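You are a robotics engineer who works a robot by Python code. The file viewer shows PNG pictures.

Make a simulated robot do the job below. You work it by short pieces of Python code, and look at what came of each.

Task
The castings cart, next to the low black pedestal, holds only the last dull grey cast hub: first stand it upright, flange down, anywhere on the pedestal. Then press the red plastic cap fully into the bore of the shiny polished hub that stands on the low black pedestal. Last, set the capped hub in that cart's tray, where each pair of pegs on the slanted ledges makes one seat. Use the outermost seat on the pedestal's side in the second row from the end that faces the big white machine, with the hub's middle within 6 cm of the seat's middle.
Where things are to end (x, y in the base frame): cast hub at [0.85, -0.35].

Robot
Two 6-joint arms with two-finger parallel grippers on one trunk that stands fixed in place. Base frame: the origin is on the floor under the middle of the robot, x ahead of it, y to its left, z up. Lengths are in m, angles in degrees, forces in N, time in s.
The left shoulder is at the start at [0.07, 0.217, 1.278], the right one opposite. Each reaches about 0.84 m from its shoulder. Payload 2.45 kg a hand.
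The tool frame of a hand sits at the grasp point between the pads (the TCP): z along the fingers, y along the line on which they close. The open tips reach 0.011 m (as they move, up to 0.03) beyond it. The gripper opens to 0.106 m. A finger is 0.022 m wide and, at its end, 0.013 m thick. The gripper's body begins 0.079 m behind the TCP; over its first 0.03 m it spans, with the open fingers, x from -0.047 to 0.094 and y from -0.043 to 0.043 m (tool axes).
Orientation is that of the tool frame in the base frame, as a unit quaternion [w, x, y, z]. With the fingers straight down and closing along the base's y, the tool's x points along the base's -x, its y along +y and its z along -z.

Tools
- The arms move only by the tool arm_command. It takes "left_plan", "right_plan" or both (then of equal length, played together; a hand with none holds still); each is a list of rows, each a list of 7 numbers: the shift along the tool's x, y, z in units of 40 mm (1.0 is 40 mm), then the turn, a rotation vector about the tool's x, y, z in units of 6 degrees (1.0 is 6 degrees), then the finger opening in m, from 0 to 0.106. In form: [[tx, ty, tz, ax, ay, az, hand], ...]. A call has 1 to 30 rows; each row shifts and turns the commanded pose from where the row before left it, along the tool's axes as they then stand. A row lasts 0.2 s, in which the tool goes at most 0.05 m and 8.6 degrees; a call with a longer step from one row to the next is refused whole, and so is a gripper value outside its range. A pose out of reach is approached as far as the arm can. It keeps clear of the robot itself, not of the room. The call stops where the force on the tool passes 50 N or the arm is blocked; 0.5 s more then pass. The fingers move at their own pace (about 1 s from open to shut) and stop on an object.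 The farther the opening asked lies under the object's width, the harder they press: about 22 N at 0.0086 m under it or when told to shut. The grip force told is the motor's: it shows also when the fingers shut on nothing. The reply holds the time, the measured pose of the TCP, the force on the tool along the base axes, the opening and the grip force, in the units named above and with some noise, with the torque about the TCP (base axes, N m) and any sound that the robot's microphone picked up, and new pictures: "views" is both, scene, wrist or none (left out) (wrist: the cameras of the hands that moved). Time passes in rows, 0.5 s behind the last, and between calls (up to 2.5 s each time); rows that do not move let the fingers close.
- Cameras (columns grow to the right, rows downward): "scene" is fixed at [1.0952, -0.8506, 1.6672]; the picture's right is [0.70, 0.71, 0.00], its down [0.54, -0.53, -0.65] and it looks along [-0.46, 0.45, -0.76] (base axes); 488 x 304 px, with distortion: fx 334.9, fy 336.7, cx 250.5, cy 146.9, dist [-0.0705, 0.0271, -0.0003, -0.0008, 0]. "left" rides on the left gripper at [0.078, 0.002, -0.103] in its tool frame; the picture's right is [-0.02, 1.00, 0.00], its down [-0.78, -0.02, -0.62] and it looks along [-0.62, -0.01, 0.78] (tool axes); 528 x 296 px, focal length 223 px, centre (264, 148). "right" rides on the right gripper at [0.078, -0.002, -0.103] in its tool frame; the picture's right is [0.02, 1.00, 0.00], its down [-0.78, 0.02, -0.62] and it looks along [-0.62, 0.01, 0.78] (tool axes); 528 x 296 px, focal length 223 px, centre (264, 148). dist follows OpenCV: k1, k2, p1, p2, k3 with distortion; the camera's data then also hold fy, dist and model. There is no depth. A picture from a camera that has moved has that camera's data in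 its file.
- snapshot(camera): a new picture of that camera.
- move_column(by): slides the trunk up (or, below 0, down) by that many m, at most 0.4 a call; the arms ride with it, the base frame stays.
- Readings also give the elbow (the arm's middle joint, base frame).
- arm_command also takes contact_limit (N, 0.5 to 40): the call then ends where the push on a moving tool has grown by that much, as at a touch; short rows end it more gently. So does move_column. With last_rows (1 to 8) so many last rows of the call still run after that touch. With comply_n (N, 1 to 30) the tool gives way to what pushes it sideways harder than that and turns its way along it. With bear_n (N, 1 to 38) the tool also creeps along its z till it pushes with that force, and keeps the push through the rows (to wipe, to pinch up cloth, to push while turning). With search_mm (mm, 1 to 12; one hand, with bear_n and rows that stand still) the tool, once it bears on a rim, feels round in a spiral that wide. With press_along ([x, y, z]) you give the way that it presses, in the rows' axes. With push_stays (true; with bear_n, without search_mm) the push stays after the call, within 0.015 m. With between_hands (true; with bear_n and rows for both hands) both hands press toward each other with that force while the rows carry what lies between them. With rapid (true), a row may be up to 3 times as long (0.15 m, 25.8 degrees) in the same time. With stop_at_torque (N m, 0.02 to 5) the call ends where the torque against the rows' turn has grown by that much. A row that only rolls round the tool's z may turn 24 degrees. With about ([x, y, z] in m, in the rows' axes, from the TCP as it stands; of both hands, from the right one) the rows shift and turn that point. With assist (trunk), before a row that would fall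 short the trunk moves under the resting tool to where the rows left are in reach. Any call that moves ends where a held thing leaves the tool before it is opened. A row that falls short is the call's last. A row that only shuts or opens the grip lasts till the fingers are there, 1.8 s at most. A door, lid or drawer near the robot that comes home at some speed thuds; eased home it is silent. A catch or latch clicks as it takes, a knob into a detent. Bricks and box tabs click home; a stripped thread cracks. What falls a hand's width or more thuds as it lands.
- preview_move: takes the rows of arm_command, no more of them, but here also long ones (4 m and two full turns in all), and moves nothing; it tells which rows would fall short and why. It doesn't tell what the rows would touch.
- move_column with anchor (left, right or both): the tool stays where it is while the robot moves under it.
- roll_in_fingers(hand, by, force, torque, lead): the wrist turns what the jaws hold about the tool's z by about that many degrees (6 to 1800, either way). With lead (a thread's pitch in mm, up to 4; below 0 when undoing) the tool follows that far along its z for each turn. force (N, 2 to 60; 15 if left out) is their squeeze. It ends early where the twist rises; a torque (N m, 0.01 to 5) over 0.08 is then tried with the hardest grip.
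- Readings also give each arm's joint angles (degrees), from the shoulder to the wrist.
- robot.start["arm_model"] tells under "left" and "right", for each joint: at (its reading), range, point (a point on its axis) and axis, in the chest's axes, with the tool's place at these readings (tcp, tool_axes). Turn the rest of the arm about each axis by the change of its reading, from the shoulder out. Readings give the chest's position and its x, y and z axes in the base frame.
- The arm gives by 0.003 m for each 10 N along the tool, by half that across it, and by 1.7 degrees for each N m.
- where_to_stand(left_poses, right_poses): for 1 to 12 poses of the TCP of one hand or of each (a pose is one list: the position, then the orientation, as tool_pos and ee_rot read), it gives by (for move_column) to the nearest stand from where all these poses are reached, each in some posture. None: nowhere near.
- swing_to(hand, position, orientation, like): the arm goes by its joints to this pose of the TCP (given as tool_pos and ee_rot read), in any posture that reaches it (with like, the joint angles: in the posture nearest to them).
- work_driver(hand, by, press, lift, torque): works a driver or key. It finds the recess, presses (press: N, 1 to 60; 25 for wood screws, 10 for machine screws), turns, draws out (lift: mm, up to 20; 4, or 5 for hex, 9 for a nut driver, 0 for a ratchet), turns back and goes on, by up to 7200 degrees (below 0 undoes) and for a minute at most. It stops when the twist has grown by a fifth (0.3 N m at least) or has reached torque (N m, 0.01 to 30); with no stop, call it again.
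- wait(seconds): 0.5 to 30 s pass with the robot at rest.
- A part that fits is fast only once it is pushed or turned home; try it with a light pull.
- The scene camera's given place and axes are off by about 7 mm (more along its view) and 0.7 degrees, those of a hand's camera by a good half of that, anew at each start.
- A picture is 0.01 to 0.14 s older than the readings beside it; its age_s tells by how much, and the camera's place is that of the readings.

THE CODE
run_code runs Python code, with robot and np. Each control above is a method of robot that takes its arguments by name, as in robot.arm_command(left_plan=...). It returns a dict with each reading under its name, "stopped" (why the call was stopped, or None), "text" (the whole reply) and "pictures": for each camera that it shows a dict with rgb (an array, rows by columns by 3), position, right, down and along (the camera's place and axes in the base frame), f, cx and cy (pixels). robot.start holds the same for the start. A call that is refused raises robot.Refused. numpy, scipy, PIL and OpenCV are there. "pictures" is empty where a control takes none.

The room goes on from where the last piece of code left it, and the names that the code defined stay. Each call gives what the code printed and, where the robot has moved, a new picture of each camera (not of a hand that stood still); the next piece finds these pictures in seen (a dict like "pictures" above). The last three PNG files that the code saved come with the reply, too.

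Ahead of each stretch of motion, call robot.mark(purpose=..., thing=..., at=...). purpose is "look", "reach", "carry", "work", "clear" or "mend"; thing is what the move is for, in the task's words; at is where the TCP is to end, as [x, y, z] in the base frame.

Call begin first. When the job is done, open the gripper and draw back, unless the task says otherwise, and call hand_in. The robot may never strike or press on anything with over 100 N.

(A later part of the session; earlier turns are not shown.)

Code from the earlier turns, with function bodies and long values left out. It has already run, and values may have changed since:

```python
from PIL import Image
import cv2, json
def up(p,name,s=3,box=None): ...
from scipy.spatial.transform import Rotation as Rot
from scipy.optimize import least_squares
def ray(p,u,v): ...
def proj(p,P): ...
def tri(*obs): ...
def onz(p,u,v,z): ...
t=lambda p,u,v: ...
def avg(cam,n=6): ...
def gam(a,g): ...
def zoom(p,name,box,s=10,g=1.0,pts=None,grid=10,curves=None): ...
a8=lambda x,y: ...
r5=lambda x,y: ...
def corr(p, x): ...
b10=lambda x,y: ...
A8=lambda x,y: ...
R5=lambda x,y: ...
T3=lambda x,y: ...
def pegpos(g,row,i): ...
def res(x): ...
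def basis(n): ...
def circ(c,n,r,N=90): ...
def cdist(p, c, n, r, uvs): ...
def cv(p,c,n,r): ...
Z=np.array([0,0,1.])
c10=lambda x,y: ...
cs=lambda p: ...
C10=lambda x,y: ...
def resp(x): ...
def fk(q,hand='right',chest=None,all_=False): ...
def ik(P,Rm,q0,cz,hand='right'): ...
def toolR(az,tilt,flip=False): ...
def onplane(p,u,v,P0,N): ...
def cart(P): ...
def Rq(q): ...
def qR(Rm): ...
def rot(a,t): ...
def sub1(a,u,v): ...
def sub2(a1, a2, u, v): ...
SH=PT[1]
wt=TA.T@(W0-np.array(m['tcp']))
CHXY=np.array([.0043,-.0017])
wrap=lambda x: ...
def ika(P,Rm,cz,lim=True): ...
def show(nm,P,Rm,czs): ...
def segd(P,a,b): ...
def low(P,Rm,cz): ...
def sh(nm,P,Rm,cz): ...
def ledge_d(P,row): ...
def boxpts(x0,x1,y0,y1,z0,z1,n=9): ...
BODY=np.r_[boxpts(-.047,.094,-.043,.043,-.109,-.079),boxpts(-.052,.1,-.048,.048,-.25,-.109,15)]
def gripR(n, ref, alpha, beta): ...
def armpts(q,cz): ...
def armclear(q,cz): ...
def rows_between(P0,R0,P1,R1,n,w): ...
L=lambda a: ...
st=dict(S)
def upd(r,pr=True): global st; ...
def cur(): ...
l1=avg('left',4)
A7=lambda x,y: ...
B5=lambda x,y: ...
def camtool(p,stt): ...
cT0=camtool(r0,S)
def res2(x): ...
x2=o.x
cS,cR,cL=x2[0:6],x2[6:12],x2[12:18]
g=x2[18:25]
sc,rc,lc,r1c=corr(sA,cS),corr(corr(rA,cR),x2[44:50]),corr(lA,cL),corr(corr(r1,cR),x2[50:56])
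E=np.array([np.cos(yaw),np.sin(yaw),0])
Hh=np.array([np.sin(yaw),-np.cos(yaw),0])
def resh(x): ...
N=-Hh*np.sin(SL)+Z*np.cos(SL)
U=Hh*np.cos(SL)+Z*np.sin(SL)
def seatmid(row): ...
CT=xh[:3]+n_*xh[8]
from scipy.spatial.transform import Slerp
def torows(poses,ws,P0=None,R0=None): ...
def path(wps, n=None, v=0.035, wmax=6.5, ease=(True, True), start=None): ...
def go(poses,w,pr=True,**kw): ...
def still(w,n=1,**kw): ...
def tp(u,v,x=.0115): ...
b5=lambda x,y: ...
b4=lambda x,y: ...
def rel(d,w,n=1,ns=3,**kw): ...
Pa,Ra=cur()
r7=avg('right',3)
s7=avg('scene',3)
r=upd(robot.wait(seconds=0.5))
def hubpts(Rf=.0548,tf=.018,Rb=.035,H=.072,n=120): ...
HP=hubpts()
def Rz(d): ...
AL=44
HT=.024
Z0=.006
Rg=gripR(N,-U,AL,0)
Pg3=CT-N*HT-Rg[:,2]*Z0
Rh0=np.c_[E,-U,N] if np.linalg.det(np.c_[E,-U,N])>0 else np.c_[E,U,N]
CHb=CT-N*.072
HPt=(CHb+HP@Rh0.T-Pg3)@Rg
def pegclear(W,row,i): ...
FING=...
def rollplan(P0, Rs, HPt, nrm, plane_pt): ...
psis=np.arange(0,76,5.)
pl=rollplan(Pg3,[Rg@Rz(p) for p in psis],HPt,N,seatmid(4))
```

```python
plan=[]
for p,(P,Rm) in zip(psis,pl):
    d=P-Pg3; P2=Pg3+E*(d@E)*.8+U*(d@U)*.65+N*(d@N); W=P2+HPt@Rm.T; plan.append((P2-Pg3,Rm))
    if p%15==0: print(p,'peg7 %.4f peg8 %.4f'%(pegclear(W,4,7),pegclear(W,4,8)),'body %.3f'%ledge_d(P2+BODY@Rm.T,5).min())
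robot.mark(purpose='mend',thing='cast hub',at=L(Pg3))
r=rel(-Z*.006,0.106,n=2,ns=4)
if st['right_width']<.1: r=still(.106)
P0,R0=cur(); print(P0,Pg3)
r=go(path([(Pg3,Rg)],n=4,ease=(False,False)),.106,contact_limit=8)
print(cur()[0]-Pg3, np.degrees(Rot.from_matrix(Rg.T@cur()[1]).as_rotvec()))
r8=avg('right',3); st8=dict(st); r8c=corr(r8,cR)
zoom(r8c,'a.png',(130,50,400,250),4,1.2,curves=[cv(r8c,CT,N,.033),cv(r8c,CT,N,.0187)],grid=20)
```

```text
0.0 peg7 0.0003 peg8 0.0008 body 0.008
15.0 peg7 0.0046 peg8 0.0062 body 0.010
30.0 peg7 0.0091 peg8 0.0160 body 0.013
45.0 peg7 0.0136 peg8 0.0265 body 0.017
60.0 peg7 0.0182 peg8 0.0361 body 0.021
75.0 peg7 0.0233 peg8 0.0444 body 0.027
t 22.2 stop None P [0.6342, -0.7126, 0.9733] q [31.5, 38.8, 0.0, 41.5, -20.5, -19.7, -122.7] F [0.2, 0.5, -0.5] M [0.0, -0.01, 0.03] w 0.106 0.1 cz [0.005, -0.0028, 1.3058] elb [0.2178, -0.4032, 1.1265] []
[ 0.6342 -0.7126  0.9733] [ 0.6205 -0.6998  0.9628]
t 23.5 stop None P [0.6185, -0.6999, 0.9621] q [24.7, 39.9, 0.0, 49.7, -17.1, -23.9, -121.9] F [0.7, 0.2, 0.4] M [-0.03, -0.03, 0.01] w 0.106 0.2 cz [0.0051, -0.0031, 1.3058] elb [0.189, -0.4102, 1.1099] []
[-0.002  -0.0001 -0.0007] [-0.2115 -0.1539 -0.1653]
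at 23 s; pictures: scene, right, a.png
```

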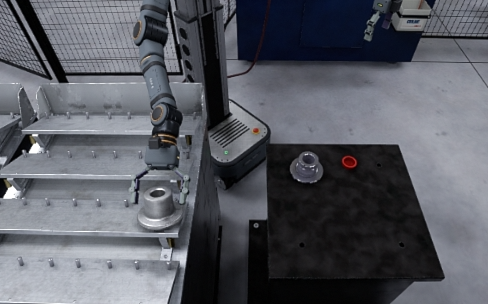

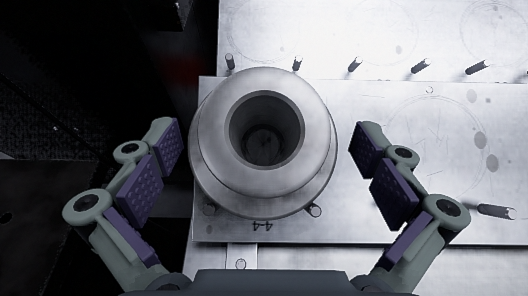

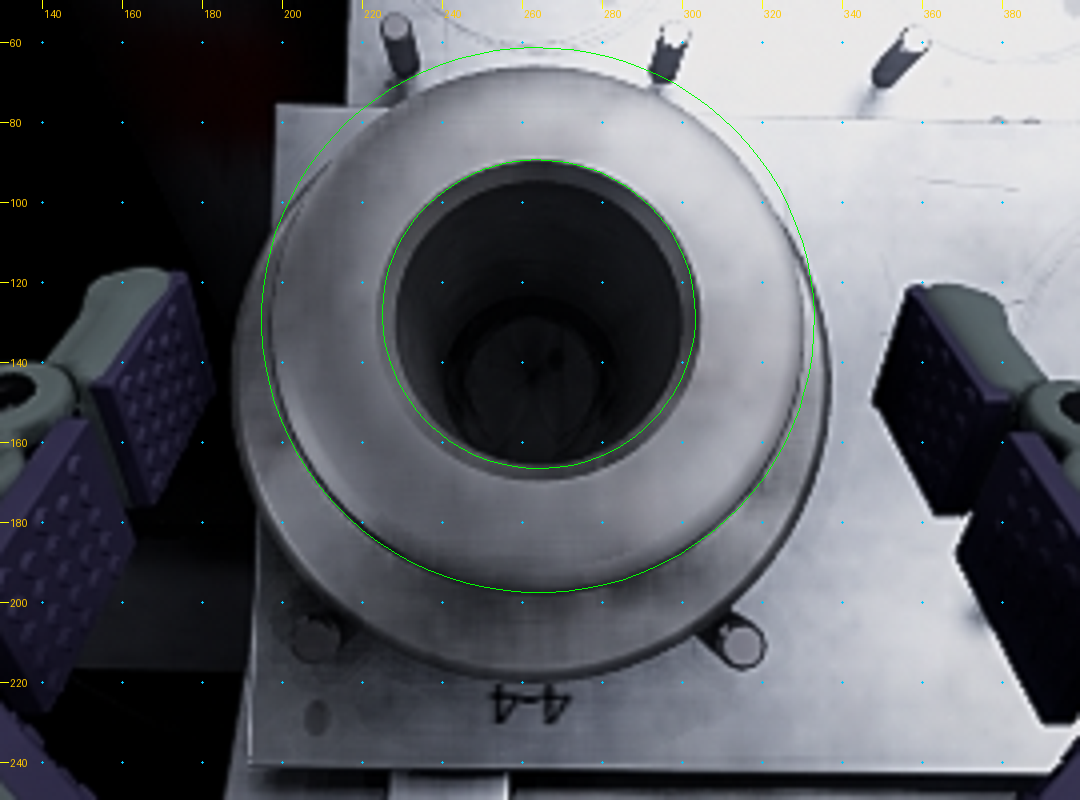

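```python
def gorel(seq,w,**kw):
    # seq: list of poses, first is the present commanded one
    ws=w if hasattr(w,'__len__') else [w]*(len(seq)-1)
    return upd(robot.arm_command(right_plan=torows(seq[1:],ws,*seq[0]),**kw))
r=still(0.0)
Pa,Ra=cur()
off=lambda p:np.interp(p,[0,5,30,45,55,60,65,70,75],[.003,.0045,.0055,.0065,.0085,.012,.018,.028,.04])
seqA=[(Pg3,Rg)]+[(Pg3+d+Z*off(p),Rm) for p,(d,Rm) in zip(psis,plan)]
robot.mark(purpose='carry',thing='cast hub',at=[.82,-.338,.775])
r=gorel(seqA[:9]+[seqA[8]]*2,0.0)
print(r['text'].split('right_tool_pos')[1])
print('sag',cur()[0]-seqA[8][0],np.degrees(Rot.from_matrix(seqA[8][1].T@cur()[1]).as_rotvec()))
r9=avg('right',3); s9=avg('scene',3); st9=dict(st)
zoom(corr(r9,cR),'b.png',(130,40,400,296),4,.9,grid=20)
zoom(corr(s9,cS),'c.png',(100,130,200,240),8,.9,grid=20)
```

```text
t 24.8 stop None P [0.6185, -0.6988, 0.9622] q [24.5, 40.0, 0.0, 49.9, -16.4, -23.8, -122.1] F [3.4, 3.3, -0.6] M [0.06, -0.01, 0.17] w 0.0688 21.8 cz [0.0048, -0.0022, 1.3075] elb [0.189, -0.4102, 1.1099] []
t 26.9 stop None P [0.6078, -0.721, 0.9827] q [21.8, 44.3, 0.0, 54.3, -7.9, -26.6, -92.0] F [-3.7, -0.4, -17.8] M [-0.08, 0.48, -0.12] w 0.0683 22.0 cz [0.0071, -0.0051, 1.3057] elb [0.1779, -0.4269, 1.1218] []
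: [0.6078, -0.721, 0.9827]
right_ee_rot: [0.053, 0.637, -0.532, 0.554]
right_force: [-3.7, -0.4, -17.8]
right_mean force: [-2.67, 0.22, -18.11]
right_moment: [-0.08, 0.48, -0.12]
right_width: 0.0683
right_grasp_force: 22.0
right_joint angles: [21.8, 44.3, 0.0, 54.3, -7.9, -26.6, -92.0]
right_elbow: [0.1779, -0.4269, 1.1218]
right joints allow a turn about the tool's z of: [260.0, -80.0]
trunk travel left (down, up): [-0.78, 0.16]
chest position: [0.0071, -0.0051, 1.3057]
chest axes: [[1.0, 0.0, -0.0056], [0.0, 1.0, 0.0043], [0.0056, -0.0043, 1.0]]
sag [-0.0002 -0.004  -0.0067] [-0.8748 -0.7453 -0.4796]
at 27 s; pictures: scene, right, b.png, c.png
```

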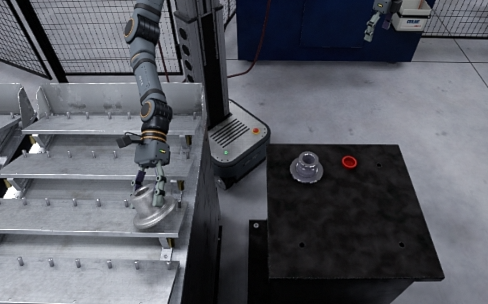

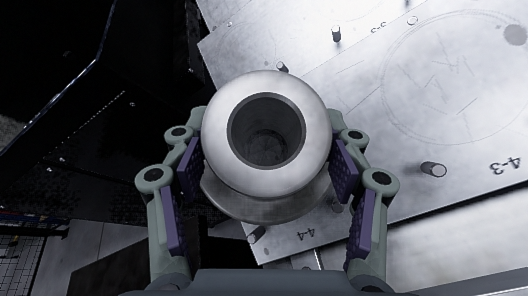

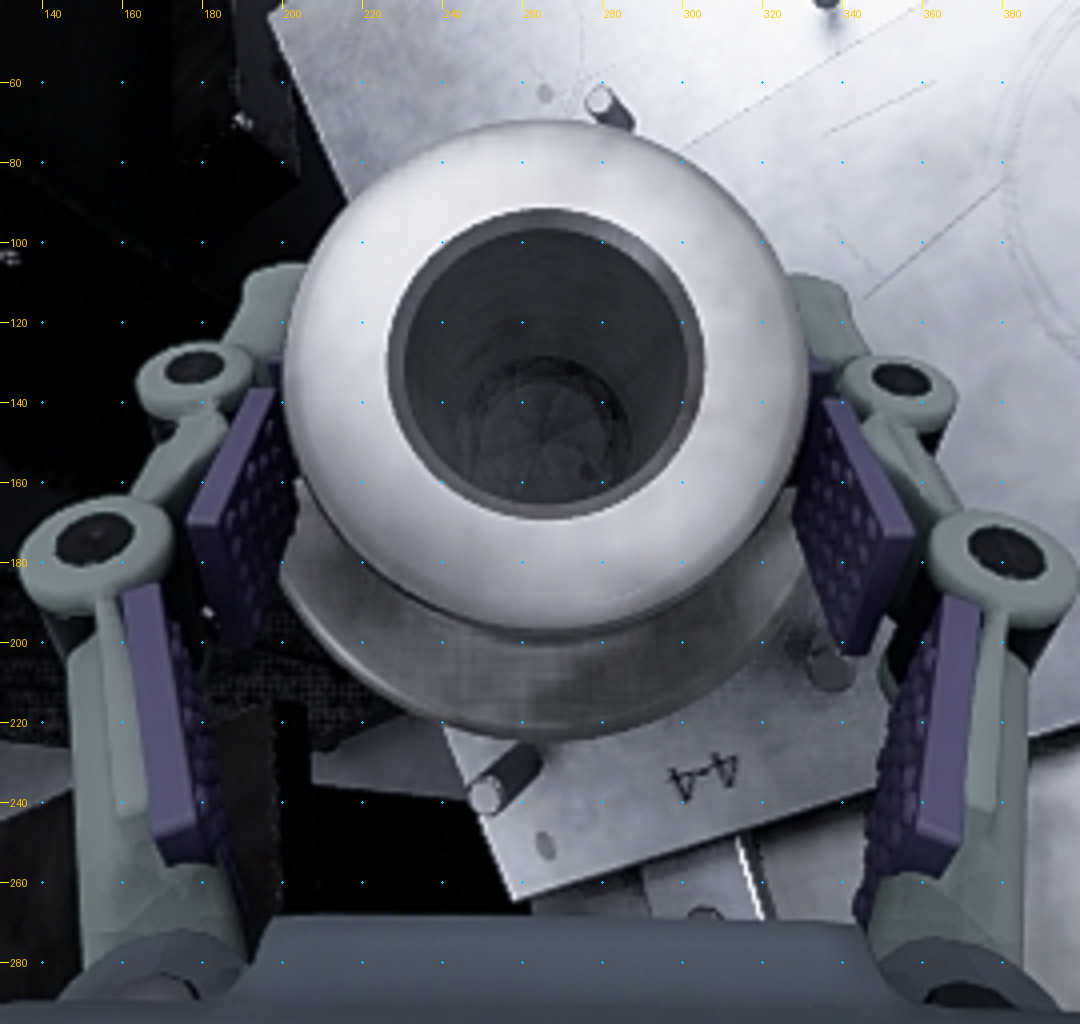

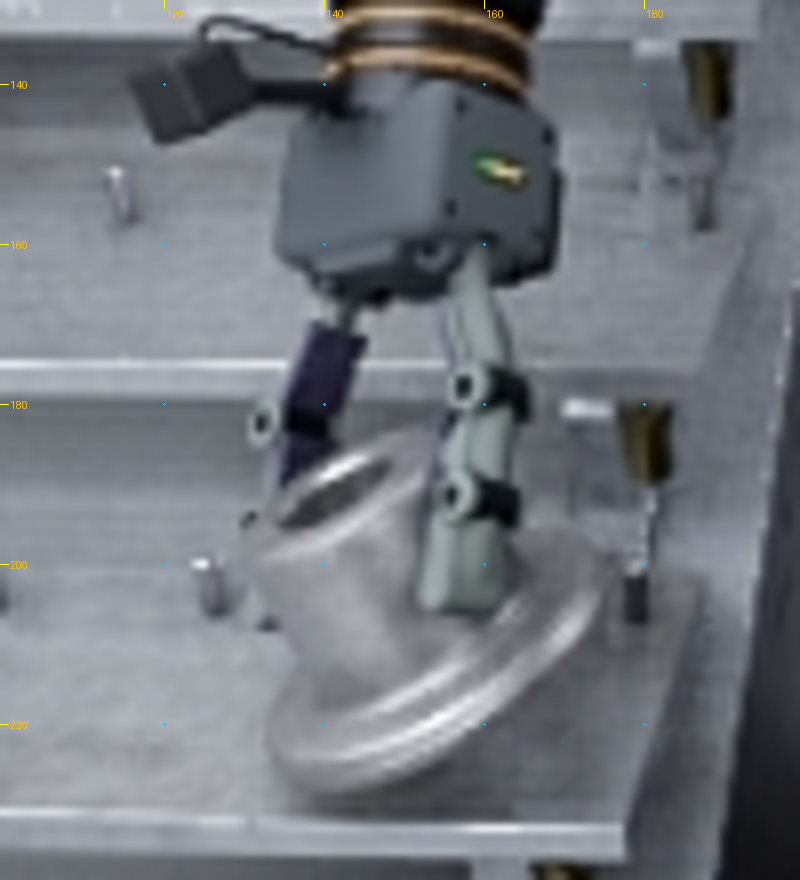

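```python
r=gorel(seqA[8:]+[seqA[-1]]*3,0.0)
print(r['text'].split('right_tool_pos')[1])
cmd=seqA[-1]
print('sag',cur()[0]-cmd[0],np.degrees(Rot.from_matrix(cmd[1].T@cur()[1]).as_rotvec()))
r10=avg('right',3); s10=avg('scene',3); st10=dict(st)
zoom(corr(r10,cR),'b.png',(130,40,400,296),4,.9,grid=20)
zoom(corr(s10,cS),'c.png',(80,110,200,240),8,.9,grid=20)
```

```text
t 30.1 stop None P [0.5855, -0.7368, 1.0302] q [14.5, 53.6, 0.0, 64.6, 2.8, -31.5, -51.6] F [-0.1, 0.0, -22.8] M [-0.02, 0.53, 0.0] w 0.0681 20.5 cz [0.0068, -0.007, 1.3063] elb [0.1437, -0.457, 1.1436] []
: [0.5855, -0.7368, 1.0302]
right_ee_rot: [0.143, -0.415, 0.716, -0.542]
right_force: [-0.1, 0.0, -22.8]
right_mean force: [-0.3, 0.47, -22.7]
right_moment: [-0.02, 0.53, 0.0]
right_width: 0.0681
right_grasp_force: 20.5
right_joint angles: [14.5, 53.6, 0.0, 64.6, 2.8, -31.5, -51.6]
right_elbow: [0.1437, -0.457, 1.1436]
right joints allow a turn about the tool's z of: [220.0, -120.0]
trunk travel left (down, up): [-0.78, 0.16]
chest position: [0.0068, -0.007, 1.3063]
chest axes: [[1.0, 0.0, -0.0062], [0.0, 1.0, 0.005], [0.0062, -0.005, 1.0]]
sag [-0.0033  0.0011 -0.0004] [-0.5838 -0.0537 -0.2773]
at 30 s; pictures: scene, right, b.png, c.png
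```

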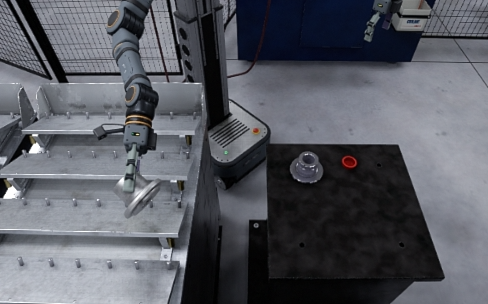

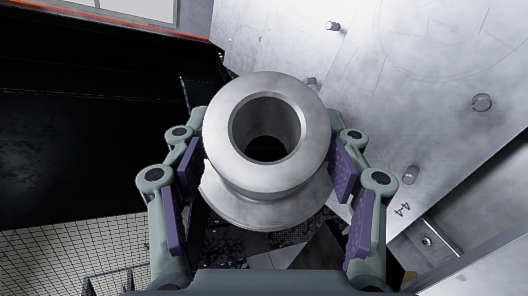

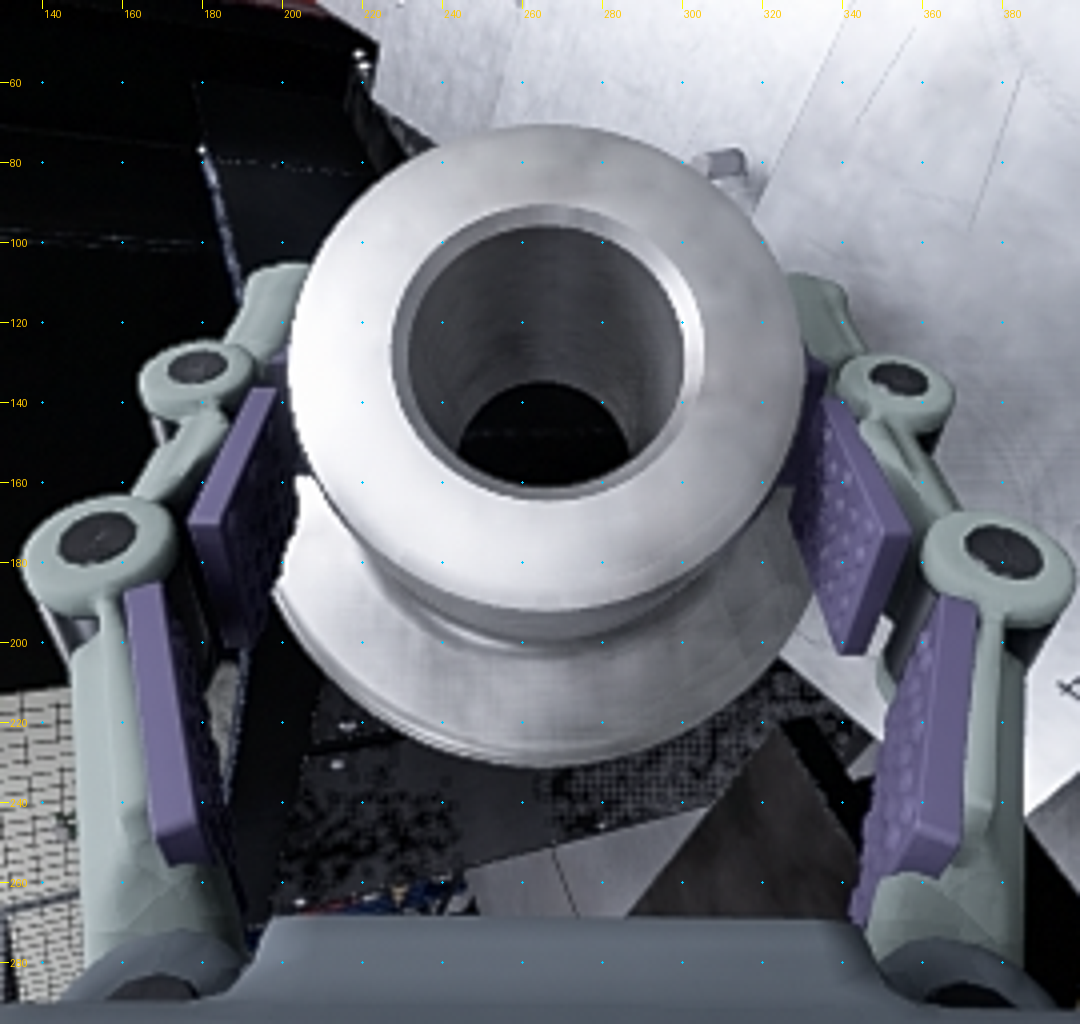

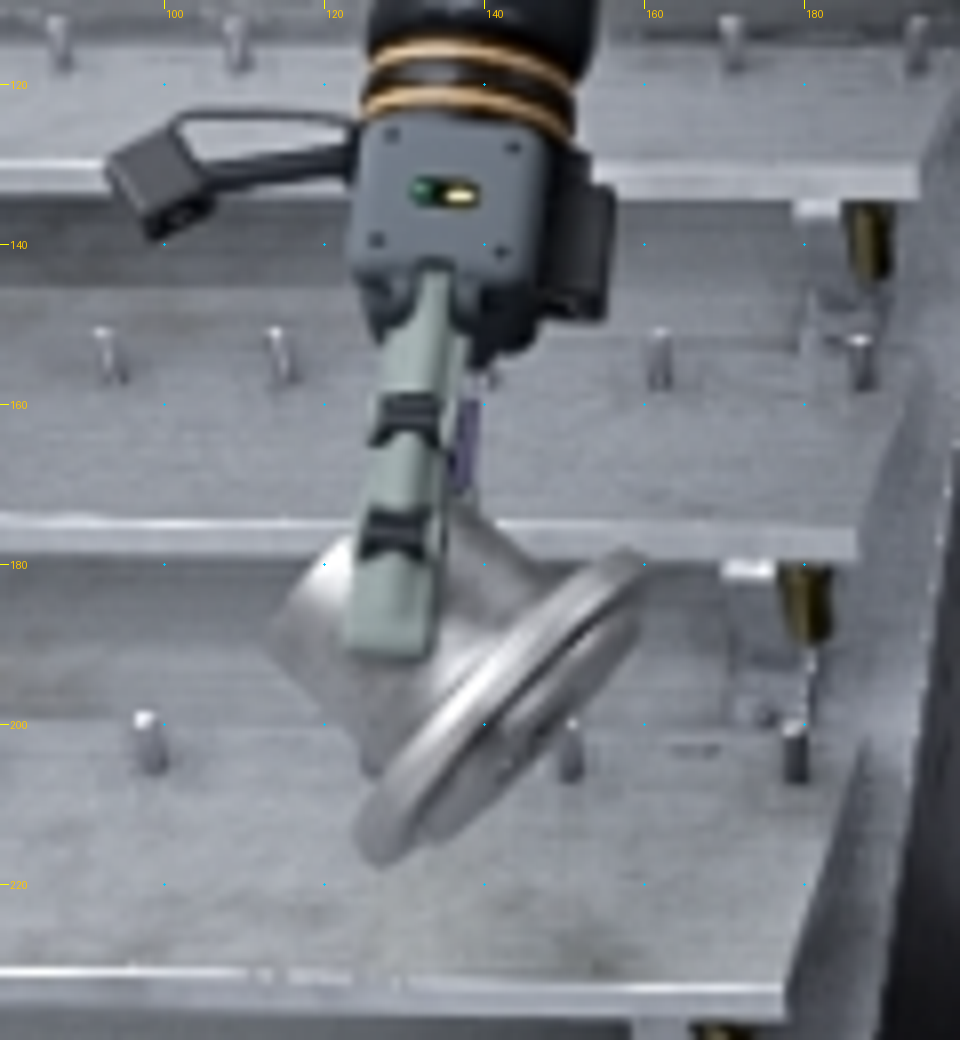

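```python
r10c=corr(r10,cR); s10c=corr(s10,cS)
def rect(p,az,el,fov=100,W=1200,H=800,g=.7):
    az,el=np.radians([az,el]); a=np.array([np.cos(el)*np.cos(az),np.cos(el)*np.sin(az),np.sin(el)]); rr=np.cross(a,Z); rr/=np.linalg.norm(rr); dn=np.cross(a,rr)
    f=W/2/np.tan(np.radians(fov/2)); uu,vv=np.meshgrid(np.arange(W)-W/2,np.arange(H)-H/2)
    D=a+uu[...,None]/f*rr+vv[...,None]/f*dn; z=D@p['along']
    mx=np.where(z>.05,p['f']*(D@p['right'])/z+p['cx']-.5,-9); my=np.where(z>.05,p['f']*(D@p['down'])/z+p['cy']-.5,-9)
    return Image.fromarray(cv2.remap(gam(p['rgb'].astype(float),g).astype(np.uint8),mx.astype(np.float32),my.astype(np.float32),cv2.INTER_CUBIC))
rect(r10c,-10,-10).save('a.png')
for uv in[(60,10),(170,10),(50,250)]:
    d=ray(r10c,*uv)[1]; print(uv,np.degrees(np.arctan2(d[1],d[0])),np.degrees(np.arcsin(d[2])))
D4=lambda x,y:(130+x/4,40+y/4)
def fit_inhand(p,stt,ch,bore_bot,fl,top,x0=None,sp=None,sobs=None):
    pass
ctm=corr(cT0,cR)
# reference: hub seated in r8 (known top CT, axis N) gives sizes; now fit pose in hand
ch10=[D4(*q) for q in[(391,352),(435,245),(548,204),(660,248),(705,355),(660,458),(548,499),(437,457)]]
bb10=[D4(*q) for q in[(460,432),(495,394),(545,382),(595,396),(628,440)]]
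fl10=[D4(*q) for q in[(275,595),(340,690),(430,745),(540,767),(660,742),(760,672),(808,597)]]
Pm,Rm=np.array(st10['right_tool_pos']),Rq(st10['right_ee_rot'])
C8=lambda x,y:(80+x/8,110+y/8)
flS10=[C8(*q) for q in[(380,868),(357,840),(625,550),(642,565)]]
def nvec(a,b): v=np.array([np.sin(a),b,-np.cos(a)]); return v/np.linalg.norm(v)
def resi(x):
    T=x[:3]; n=nvec(x[3],x[4])
    return np.r_[cdist(ctm,T,n,.0197,ch10),cdist(ctm,T-n*.072,n,.0180,bb10)*.5,cdist(ctm,T-n*.057,n,.0552,fl10)]
o=least_squares(resi,[.014,0,-.007,.9,0],x_scale=.01,diff_step=None); xi=o.x; print(xi,np.degrees(xi[3]),o.fun.round(1))
Tt=xi[:3]; nt=nvec(xi[3],xi[4])
cs=lambda p,T,n:[cv(p,T,n,.0197),cv(p,T-n*.003,n,.0335),cv(p,T-n*.053,n,.0548),cv(p,T-n*.065,n,.0548),cv(p,T-n*.072,n,.043)]
c_=dict(ctm); c_['rgb']=r10['rgb']
zoom(c_,'b.png',(170,50,370,250),5,1.1,curves=cs(ctm,Tt,nt),grid=0)
zoom(s10c,'c.png',(100,160,175,230),12,.9,curves=cs(s10c,Pm+Rm@Tt,Rm@nt),grid=0)
```

```text
(60, 10) -29.93748437715788 13.608996556912198
(170, 10) -34.00265300125966 -4.094659515594519
(50, 250) 14.380307346135664 16.415898070552547
[ 0.0172 -0.0009 -0.006   0.9195 -0.0098] 52.682463465380124 [-0.2  0.4 -0.3 -0.1 -0.1  0.2 -0.3  0.   0.2  0.3  0.3  0.6  0.5 -0.8  0.4  0.3  0.5  0.2  0.  -0.7]
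at 30 s; pictures: a.png, b.png, c.png
```

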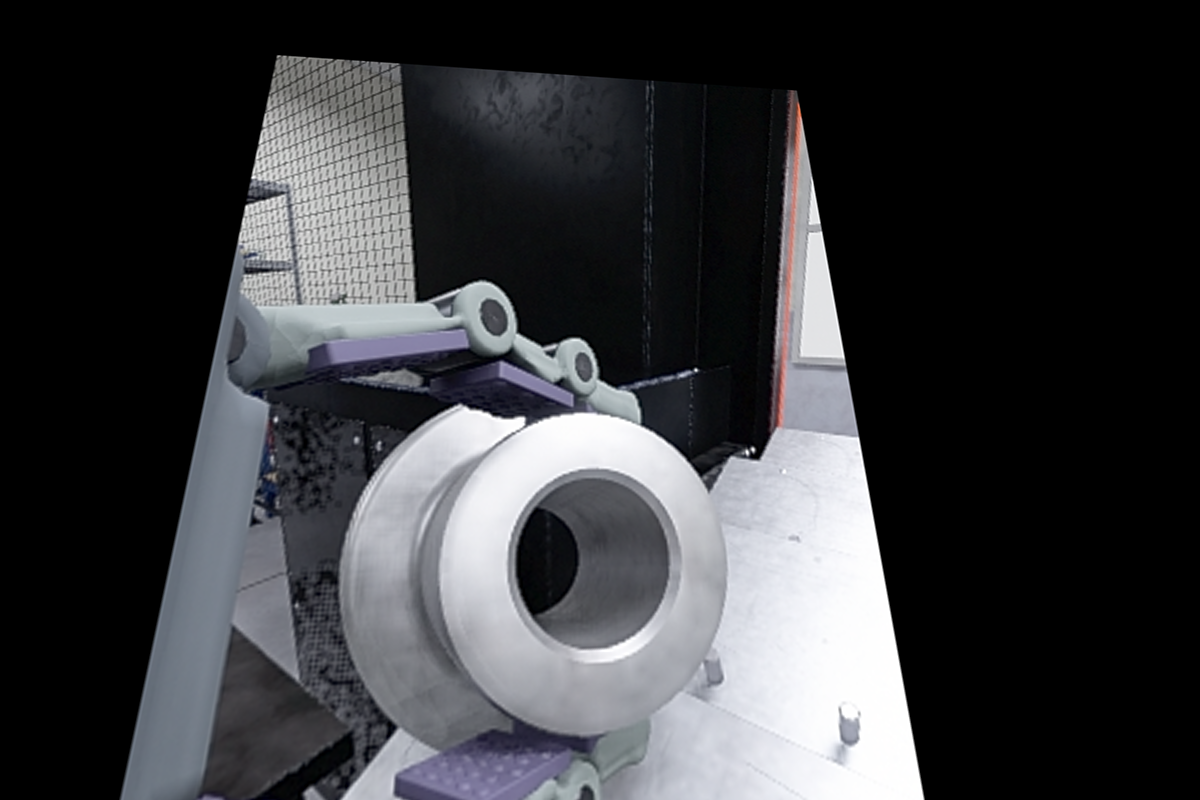

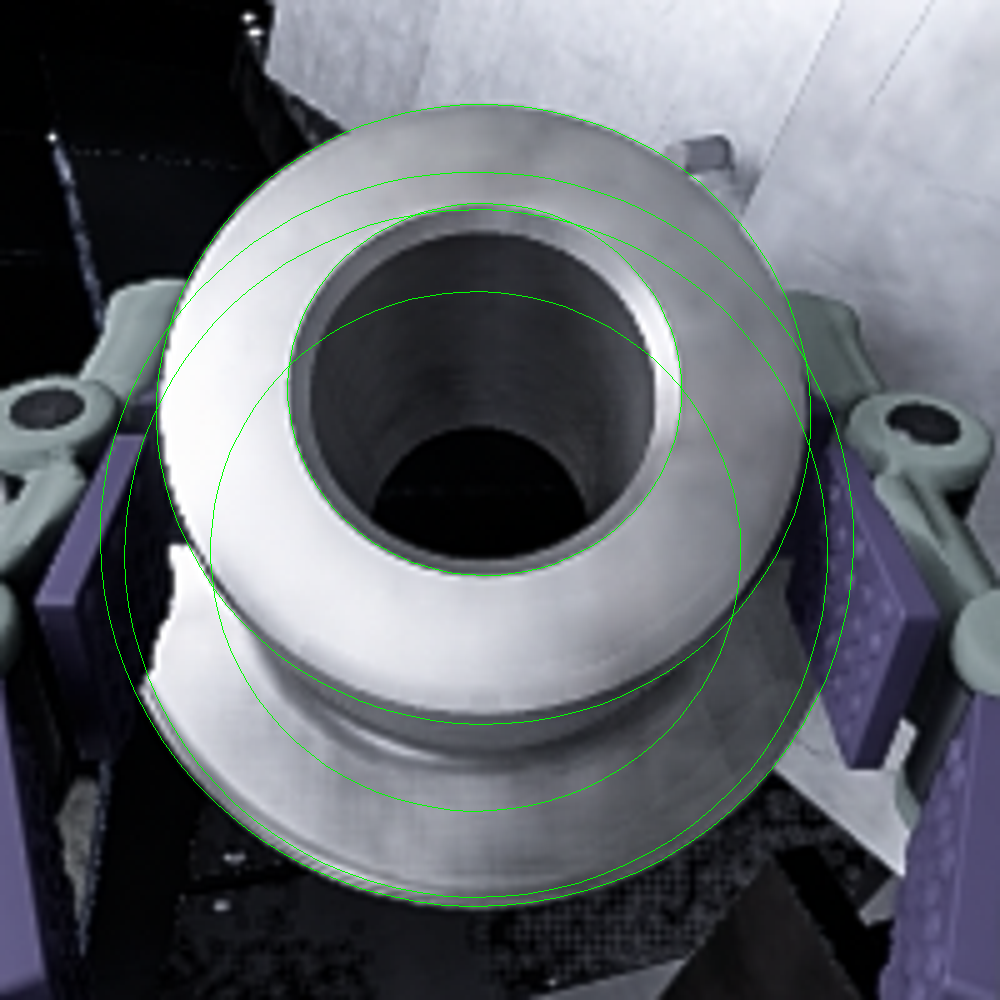

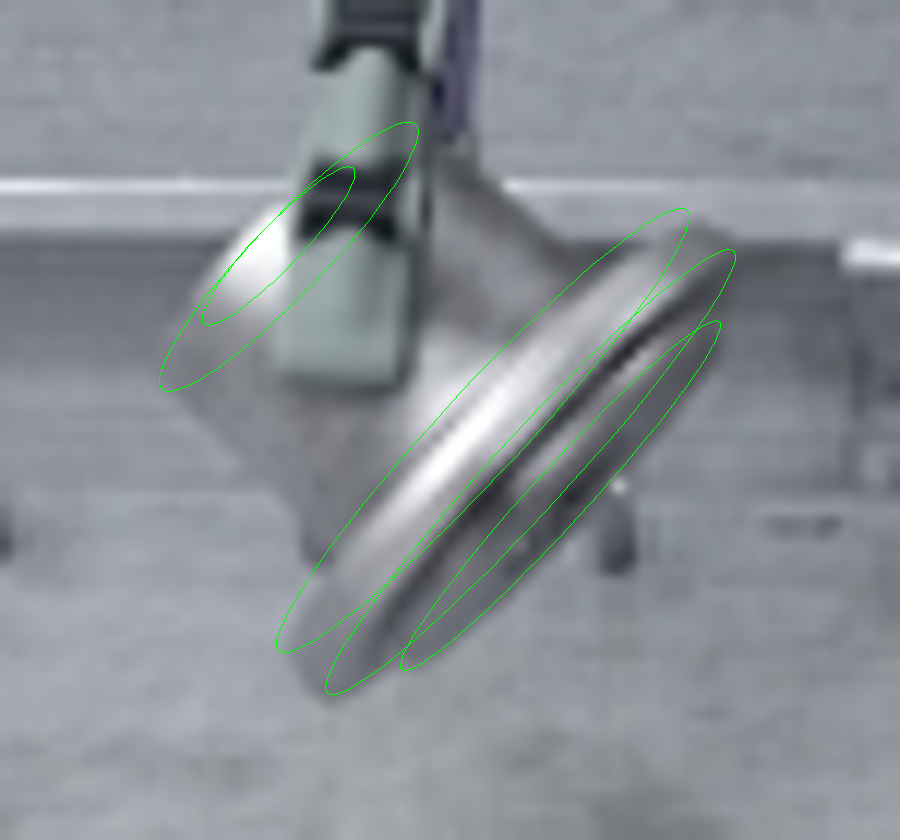

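```python
def hubpts(Rf=.0548,f0=.007,f1=.019,Rp=.043,Rb=.035,H=.072,n=180):
    th=np.linspace(0,2*np.pi,n,endpoint=False); ring=lambda r,h:np.c_[r*np.cos(th),r*np.sin(th),np.full(n,h)]
    return np.concatenate([ring(Rp,0),ring(Rf-.0015,f0)]+[ring(Rf,h) for h in np.linspace(f0+.002,f1-.002,4)]+[ring(Rb,h) for h in np.linspace(f1,H,4)])
def inhand(Tt,nt,HP,H=.072):
    a,b,n=basis(nt); return Tt-n*H+HP@np.array([a,b,n])
HPt=inhand(Tt,nt,hubpts())
ZP=.726; PH=np.r_[x2[38:40],ZP]; CAP=x2[41:44]
def hubd(W,c,H=.072):
    r=np.linalg.norm(W[:,:2]-c[:2],axis=1); h=W[:,2]-c[2]
    f=lambda R,hh:np.hypot(np.maximum(r-R,0),np.maximum(h-hh,0))
    return np.minimum(f(.035,H),f(.055,.02)).min()
al=np.degrees(xi[3]); AZ=-19
def Rput(psi,az=AZ,al=al):
    tl=min(np.degrees(np.arctan2(np.tan(np.radians(al)),np.cos(np.radians(psi)))),72) if psi<60 else np.interp(psi,[60,70],[np.degrees(np.arctan(np.tan(np.radians(al))/.5)),72])
    return toolR(az,tl,True)@Rz(psi)
TGT=np.array([.846,-.352,ZP])
Rf_=Rput(0); Pf=TGT-Rf_@(Tt-nt*.072)
ps2=np.arange(0,71,5.)
pl2=rollplan(Pf,[Rput(p) for p in ps2],HPt,Z,TGT)
CZ=1.03
for p,(P,Rm) in zip(ps2,pl2):
    q=low(P,Rm,CZ); d=np.linalg.norm(P+Rm@wt-np.r_[CHXY,CZ]-SH)
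    if p%10==0: print(p,P,'d %.3f'%d,None if q is None else (np.round(q).astype(int),round(armclear(q,CZ),3)),'body-pol %.3f'%hubd(P+BODY@Rm.T,PH),'body z %.3f'%((P+BODY@Rm.T)[:,2].min()-ZP),'need %.2f'%np.sqrt(1-Rm[2,1]**2))
Pd,Rd=pl2[-1]
# carry at the present trunk height, then the trunk sinks
DROP=1.306-CZ; Pc=Pd+Z*(DROP+.025)
mid=(cmd[0]+Pc)/2+np.array([.02,-.015,.035]); Rmid=Slerp([0,1],Rot.from_matrix([cmd[1],Rd]))(.5).as_matrix()
car=path([(cmd[0]+Z*.035+np.array([.02,.02,0]),cmd[1]),(mid,Rmid),(Pc,Rd)],v=.028,start=cmd)
print(len(car),Pc)
for P,Rm in car[::2]:
    q=low(P,Rm,1.306); W=P+HPt@Rm.T
    print(P,np.round(q).astype(int),round(armclear(q,1.306),3),'hub-ledge %.3f'%min(ledge_d(W,k).min() for k in(3,4,5)),'need %.2f'%np.sqrt(1-Rm[2,1]**2))
for dz in np.linspace(0,DROP,6):
    q=low(Pc-Z*dz,Rd,1.306-dz); print(round(dz,3),round(armclear(q,1.306-dz),3))
print(robot.preview_move(right_plan=torows(car,[0]*len(car),*cmd))['text'])
```

```text
0.0 [ 0.8405 -0.3504  0.7807] d 0.623 None body-pol 0.013 body z 0.065 need 1.00
10.0 [ 0.8415 -0.3588  0.7857] d 0.624 None body-pol 0.025 body z 0.064 need 0.99
20.0 [ 0.8405 -0.3675  0.79  ] d 0.621 (array([  69,    9,    0,   19,  -12,  -36, -141]), np.float64(0.087)) body-pol 0.037 body z 0.062 need 0.96
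30.0 [ 0.8371 -0.3763  0.7932] d 0.615 (array([  63,   10,    0,   29,  -10,  -37, -133]), np.float64(0.08)) body-pol 0.047 body z 0.059 need 0.91
40.0 [ 0.8314 -0.3849  0.7949] d 0.607 (array([  58,   11,    0,   37,   -9,  -37, -123]), np.float64(0.073)) body-pol 0.054 body z 0.054 need 0.83
50.0 [ 0.8241 -0.3937  0.7967] d 0.597 (array([  53,   12,    0,   44,   -9,  -35, -112]), np.float64(0.071)) body-pol 0.059 body z 0.049 need 0.73
60.0 [ 0.8146 -0.402   0.7966] d 0.587 (array([ 47,  13,   0,  50, -11, -31, -99]), np.float64(0.075)) body-pol 0.063 body z 0.042 need 0.59
70.0 [ 0.8074 -0.4111  0.7952] d 0.582 (array([ 44,  14,   0,  53, -11, -28, -88]), np.float64(0.077)) body-pol 0.069 body z 0.040 need 0.45
17 [ 0.8074 -0.4111  1.0962]
[ 0.5937 -0.7331  1.0418] [ 19  51   0  61   2 -31 -56] 0.14 hub-ledge 0.049 need 0.43
[ 0.6178 -0.7084  1.0713] [ 23  49   0  64   3 -36 -60] 0.144 hub-ledge 0.076 need 0.43
[ 0.6523 -0.6716  1.0862] [ 27  45   0  65   3 -37 -67] 0.139 hub-ledge 0.090 need 0.43
[ 0.6893 -0.6287  1.0956] [ 32  39   0  64   1 -37 -74] 0.133 hub-ledge 0.111 need 0.43
[ 0.7213 -0.5845  1.0984] [ 36  34   0  63   0 -36 -79] 0.129 hub-ledge 0.147 need 0.43
[ 0.7485 -0.5394  1.0983] [ 39  28   0  62  -2 -35 -83] 0.127 hub-ledge 0.183 need 0.44
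[ 0.7734 -0.4919  1.098 ] [ 41  23   0  60  -5 -34 -86] 0.128 hub-ledge 0.216 need 0.44
[ 0.7956 -0.4421  1.0971] [ 44  18   0  58  -7 -33 -88] 0.131 hub-ledge 0.254 need 0.45
[ 0.8074 -0.4111  1.0962] [ 45  15   0  56  -9 -32 -90] 0.135 hub-ledge 0.279 need 0.45
0.0 0.135
0.055 0.086
0.11 0.048
0.166 0.044
0.221 0.044
0.276 0.07
every row is in reach
at 30 s; pictures: scene
```

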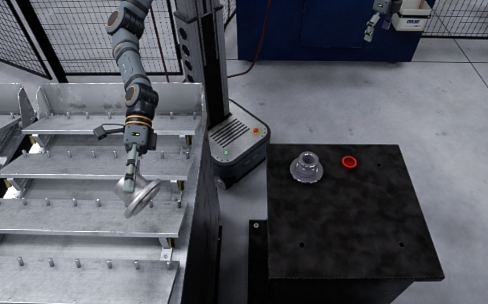

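```python
P58=pegpos(g,5,8)
cands=[onplane(sc,202,83.3,P58+E*eo,E) for eo in(.019,.023,.028)]; print(cands,[cart(c) for c in cands])
WALL=[]
for C in cands:
    WALL+=[C-E*t for t in np.arange(0,.4,.03)]+[C-Z*t for t in np.arange(.03,.35,.03)]+[C+Hh*t-Z*max(0,t-.03)*1.3 for t in(.03,.06,.1)]
WALL+=[P58+E*.032+Hh*t+Z*(zz-P58[2]) for t in np.arange(-.26,.3,.04) for zz in(.86,.8,.74,.68)]
WALL=np.array(WALL)
def armclear(q,cz):
    P,Rm,Ls=armpts(q,cz); best=9
    for a,b in zip(Ls,Ls[1:]):
        t=np.clip((WALL-a)@(b-a)/((b-a)@(b-a)),0,1); best=min(best,np.linalg.norm(WALL-a-np.outer(t,b-a),axis=1).min())
    return best
TGT=np.array([.838,-.353,ZP]); CZ=1.01
azf=lambda p:np.interp(p,[0,70],[-20,-40])
Rf_=Rput(0,azf(0)); Pf=TGT-Rf_@(Tt-nt*.072)
pl2=rollplan(Pf,[Rput(p,azf(p)) for p in ps2],HPt,Z,TGT)
for p,(P,Rm) in zip(ps2,pl2):
    q=low(P,Rm,CZ); d=np.linalg.norm(P+Rm@wt-np.r_[CHXY,CZ]-SH)
    if p%10==0: print(p,P,'d %.3f'%d,None if q is None else (np.round(q).astype(int),round(armclear(q,CZ),3)),'body-pol %.3f'%hubd(P+BODY@Rm.T,PH),'body z %.3f'%((P+BODY@Rm.T)[:,2].min()-ZP),'need %.2f'%np.sqrt(1-Rm[2,1]**2))
Pd,Rd=pl2[-1]; DROP=1.306-CZ
for sh_ in([0,0,.025],[0.005,.02,.04]):
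  Pc=Pd+Z*DROP+sh_
  print([round(armclear(low(Pc-Z*dz,Rd,1.306-dz),1.306-dz),3) for dz in np.linspace(0,DROP,9)],'pol %.3f'%hubd(Pc-Z*DROP+BODY@Rd.T,PH))
```

```text
[array([ 0.3426, -0.3412,  0.9578]), array([ 0.3597, -0.3527,  0.974 ]), array([ 0.3812, -0.367 ,  0.9942])] [array([ 0.019 , -0.2614,  0.9578]), array([ 0.023 , -0.2411,  0.974 ]), array([ 0.028 , -0.2159,  0.9942])]
0.0 [ 0.8326 -0.3513  0.7807] d 0.613 (array([  64,    7,    0,   32,  -12,  -45, -161]), np.float64(0.082)) body-pol 0.011 body z 0.065 need 1.00
10.0 [ 0.8351 -0.3603  0.7857] d 0.617 (array([  67,    7,    0,   27,  -16,  -44, -146]), np.float64(0.087)) body-pol 0.023 body z 0.064 need 0.99
20.0 [ 0.8346 -0.3695  0.79  ] d 0.617 (array([  67,    7,    0,   26,  -20,  -43, -131]), np.float64(0.087)) body-pol 0.035 body z 0.062 need 0.96
30.0 [ 0.831  -0.3782  0.7932] d 0.614 (array([  65,    7,    0,   30,  -24,  -44, -117]), np.float64(0.084)) body-pol 0.042 body z 0.059 need 0.91
40.0 [ 0.8244 -0.3857  0.7949] d 0.608 (array([  61,    7,    0,   36,  -29,  -45, -102]), np.float64(0.078)) body-pol 0.041 body z 0.054 need 0.83
50.0 [ 0.8158 -0.3929  0.7967] d 0.600 (array([ 56,   7,   0,  42, -34, -45, -87]), np.float64(0.077)) body-pol 0.035 body z 0.049 need 0.73
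60.0 [ 0.8045 -0.398   0.7966] d 0.592 (array([ 52,   6,   0,  47, -43, -44, -70]), np.float64(0.083)) body-pol 0.026 body z 0.042 need 0.59
70.0 [ 0.7948 -0.4036  0.7952] d 0.588 (array([ 49,   6,   0,  49, -49, -45, -54]), np.float64(0.083)) body-pol 0.021 body z 0.040 need 0.45
[np.float64(0.171), np.float64(0.146), np.float64(0.123), np.float64(0.102), np.float64(0.09), np.float64(0.09), np.float64(0.088), np.float64(0.08), np.float64(0.083)] pol 0.029
[np.float64(0.185), np.float64(0.161), np.float64(0.138), np.float64(0.118), np.float64(0.105), np.float64(0.103), np.float64(0.103), np.float64(0.094), np.float64(0.097)] pol 0.021
at 30 s; pictures: none, as the robot has not moved
```

```python
Pc=Pd+Z*DROP+[0.002,.01,.032]
mid=(cmd[0]+Pc)/2+np.array([.02,-.015,.035]); Rmid=Slerp([0,1],Rot.from_matrix([cmd[1],Rd]))(.5).as_matrix()
car=path([(cmd[0]+Z*.035+np.array([.02,.02,0]),cmd[1]),(mid,Rmid),(Pc,Rd)],v=.028,start=cmd)
print(min(armclear(low(P,Rm,1.306),1.306) for P,Rm in car), robot.preview_move(right_plan=torows(car,[0]*len(car),*cmd))['text'])
robot.mark(purpose='carry',thing='cast hub',at=L(Pf))
r=gorel([cmd]+car,0.0); cmd=car[-1]; print(cur()[0]-cmd[0])
if r['stopped'] is None and r['right_width']>.064 and r['right_force'][2]<-18:
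    r=upd(robot.move_column(by=-float(DROP))); cmd=(cmd[0]-Z*DROP,cmd[1]); print(cur()[0]-cmd[0])
r11=avg('right',3); s11=avg('scene',3); st11=dict(st)
c_=dict(ctm); c_['rgb']=r11['rgb']
zoom(c_,'b.png',(170,50,370,250),4,1.1,curves=cs(ctm,Tt,nt),grid=0)
up(gam(s11['rgb'],.75),'c.png',4,(150,0,450,280))
```

```text
0.12202637181594188 every row is in reach
t 34.7 stop None P [0.794, -0.3927, 1.1253] q [48.1, 4.9, 0.0, 59.5, -43.9, -51.1, -62.1] F [-0.4, 0.3, -23.2] M [-0.06, 0.54, -0.02] w 0.0681 20.3 cz [0.011, -0.0021, 1.3063] elb [0.3092, -0.2396, 1.1287] []
[-0.0028  0.0009  0.0021]
t 39.2 stop None P [0.7933, -0.3922, 0.8301] q [48.3, 4.9, 0.0, 58.7, -44.3, -50.7, -61.6] F [0.5, -0.2, -22.8] M [-0.06, 0.53, 0.03] w 0.0681 21.0 cz [0.0082, -0.0018, 1.0131] elb [0.3098, -0.2421, 0.8388] []
[-0.0035  0.0014  0.0029]
at 39 s; pictures: scene, right, left, b.png, c.png
```

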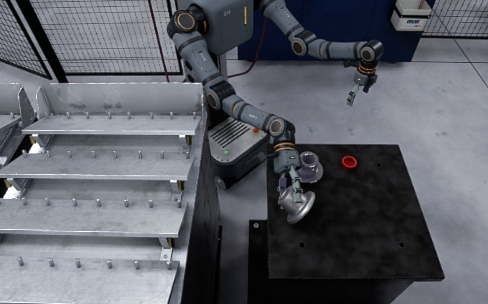

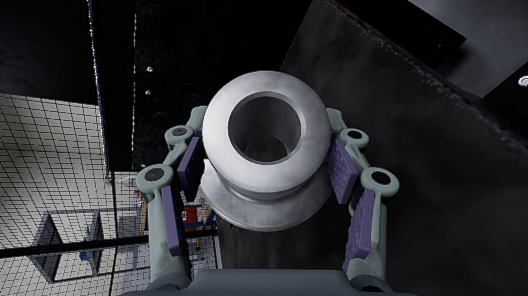

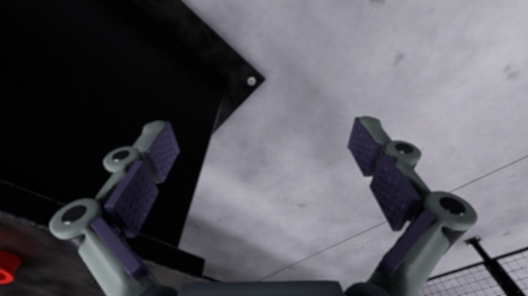

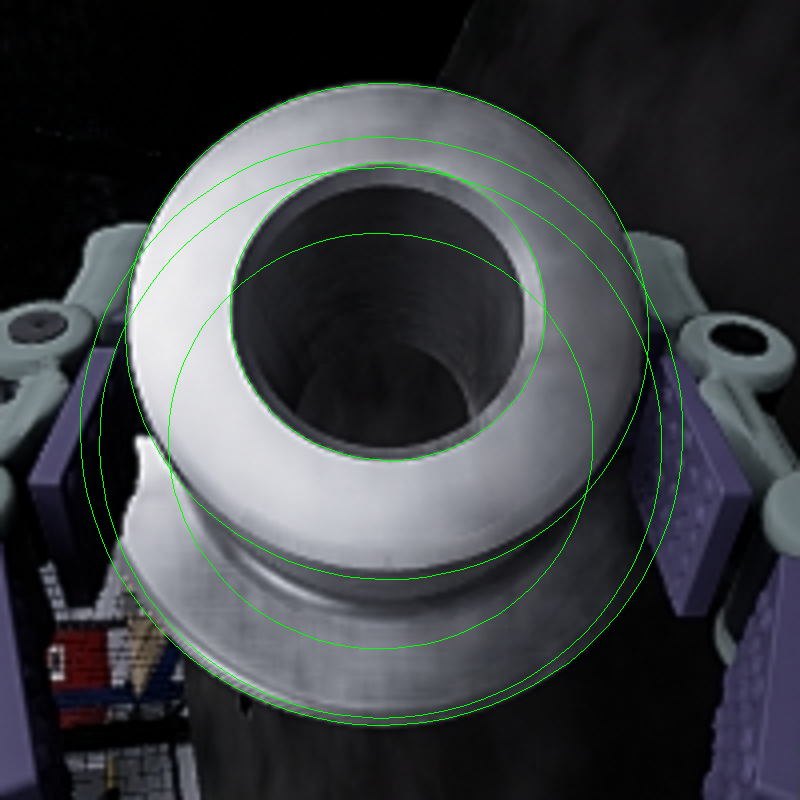

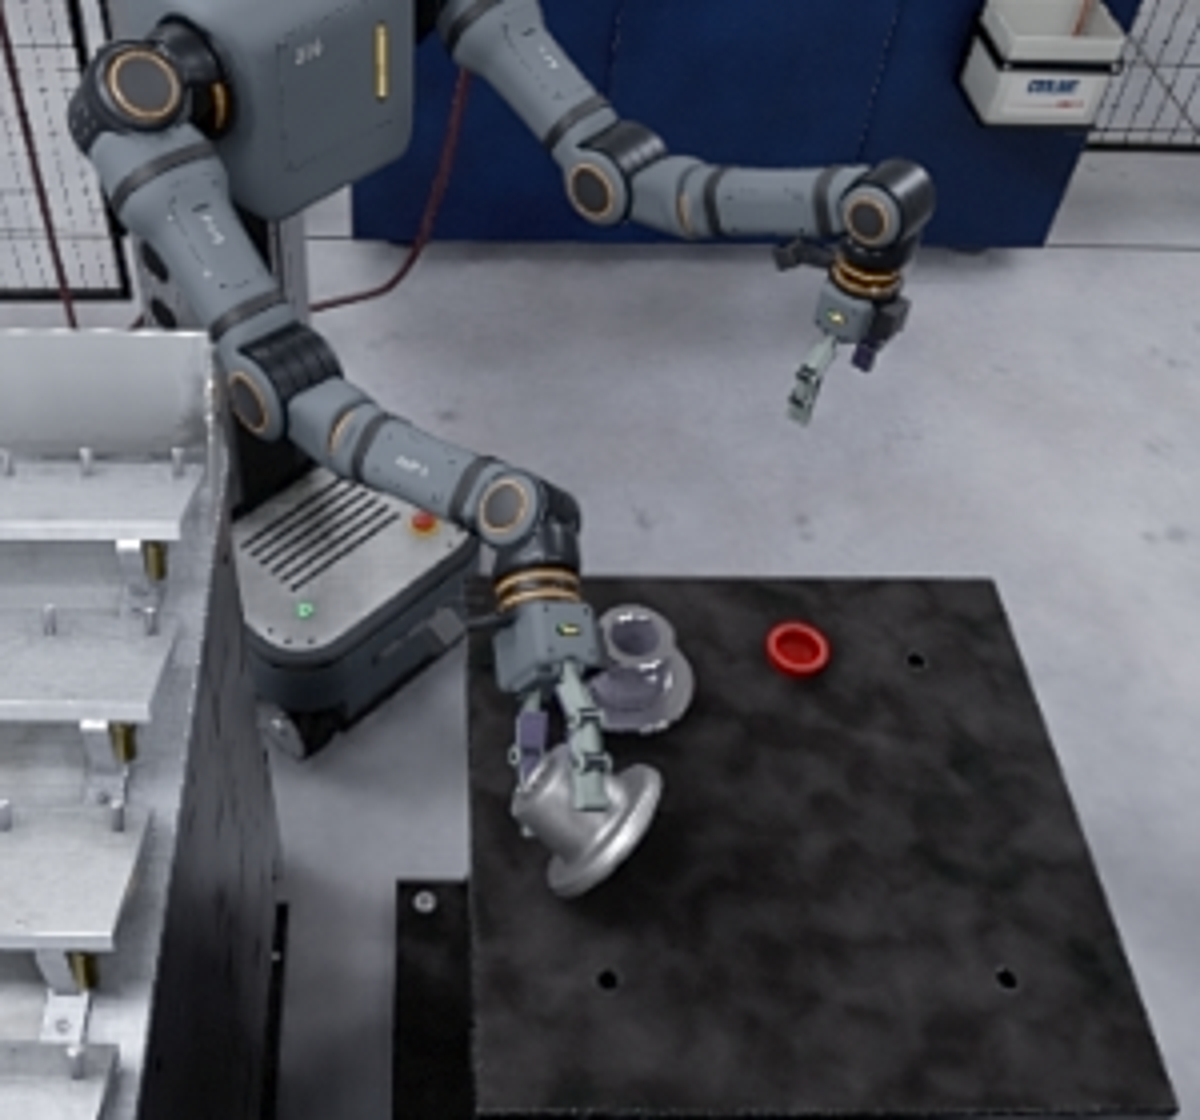

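```python
P0,R0=cur(); W=Pd+HPt@Rd.T; print('foot',W[np.argmin(W[:,2])])
d1=Pd+Z*.012-P0
seq=[(P0,R0),(P0+d1*.5,R0),(P0+d1,R0)]+[(P0+d1-Z*.003*k,R0) for k in range(1,9)]
r=gorel(seq,0.0,contact_limit=6)
print(r['text'].split('right_tool_pos')[1]); print(cur()[0]-Pd,np.degrees(Rot.from_matrix(Rd.T@cur()[1]).as_rotvec()))
P0,R0=cur(); print('lowest',(P0+HPt@R0.T)[:,2].min())
```

```text
foot [ 0.812  -0.4053  0.726 ]
t 41.6 stop stopped in row 6 (right hand): the force on the tool changed by as much as was asked; the commanded pose now lies on the row's line, as far along as the tool got P [0.7938, -0.4036, 0.8017] q [47.7, 6.1, 0.0, 54.3, -46.5, -46.5, -57.0] F [0.9, -1.0, -15.9] M [-0.13, 0.32, 0.0] w 0.0685 20.9 cz [0.0057, -0.0017, 1.0129] elb [0.3091, -0.2486, 0.8353] []
: [0.7938, -0.4036, 0.8017]
right_ee_rot: [0.155, -0.465, 0.663, -0.566]
right_force: [0.9, -1.0, -15.9]
right_moment: [-0.13, 0.32, 0.0]
right_width: 0.0685
right_grasp_force: 20.9
right_joint angles: [47.7, 6.1, 0.0, 54.3, -46.5, -46.5, -57.0]
right_elbow: [0.3091, -0.2486, 0.8353]
right joints allow a turn about the tool's z of: [220.0, -110.0]
trunk travel left (down, up): [-0.486, 0.454]
chest position: [0.0057, -0.0017, 1.0129]
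chest axes: [[1.0, 0.0, -0.0073], [0.0, 1.0, 0.0018], [0.0073, -0.0018, 1.0]]
stopped in row 6 (right hand): the force on the tool changed by as much as was asked; the commanded pose now lies on the row's line, as far along as the tool got
[-0.001  -0.      0.0065] [-0.0167 -0.3692  0.1594]
lowest 0.7325444590138661
at 42 s; pictures: scene, right
```

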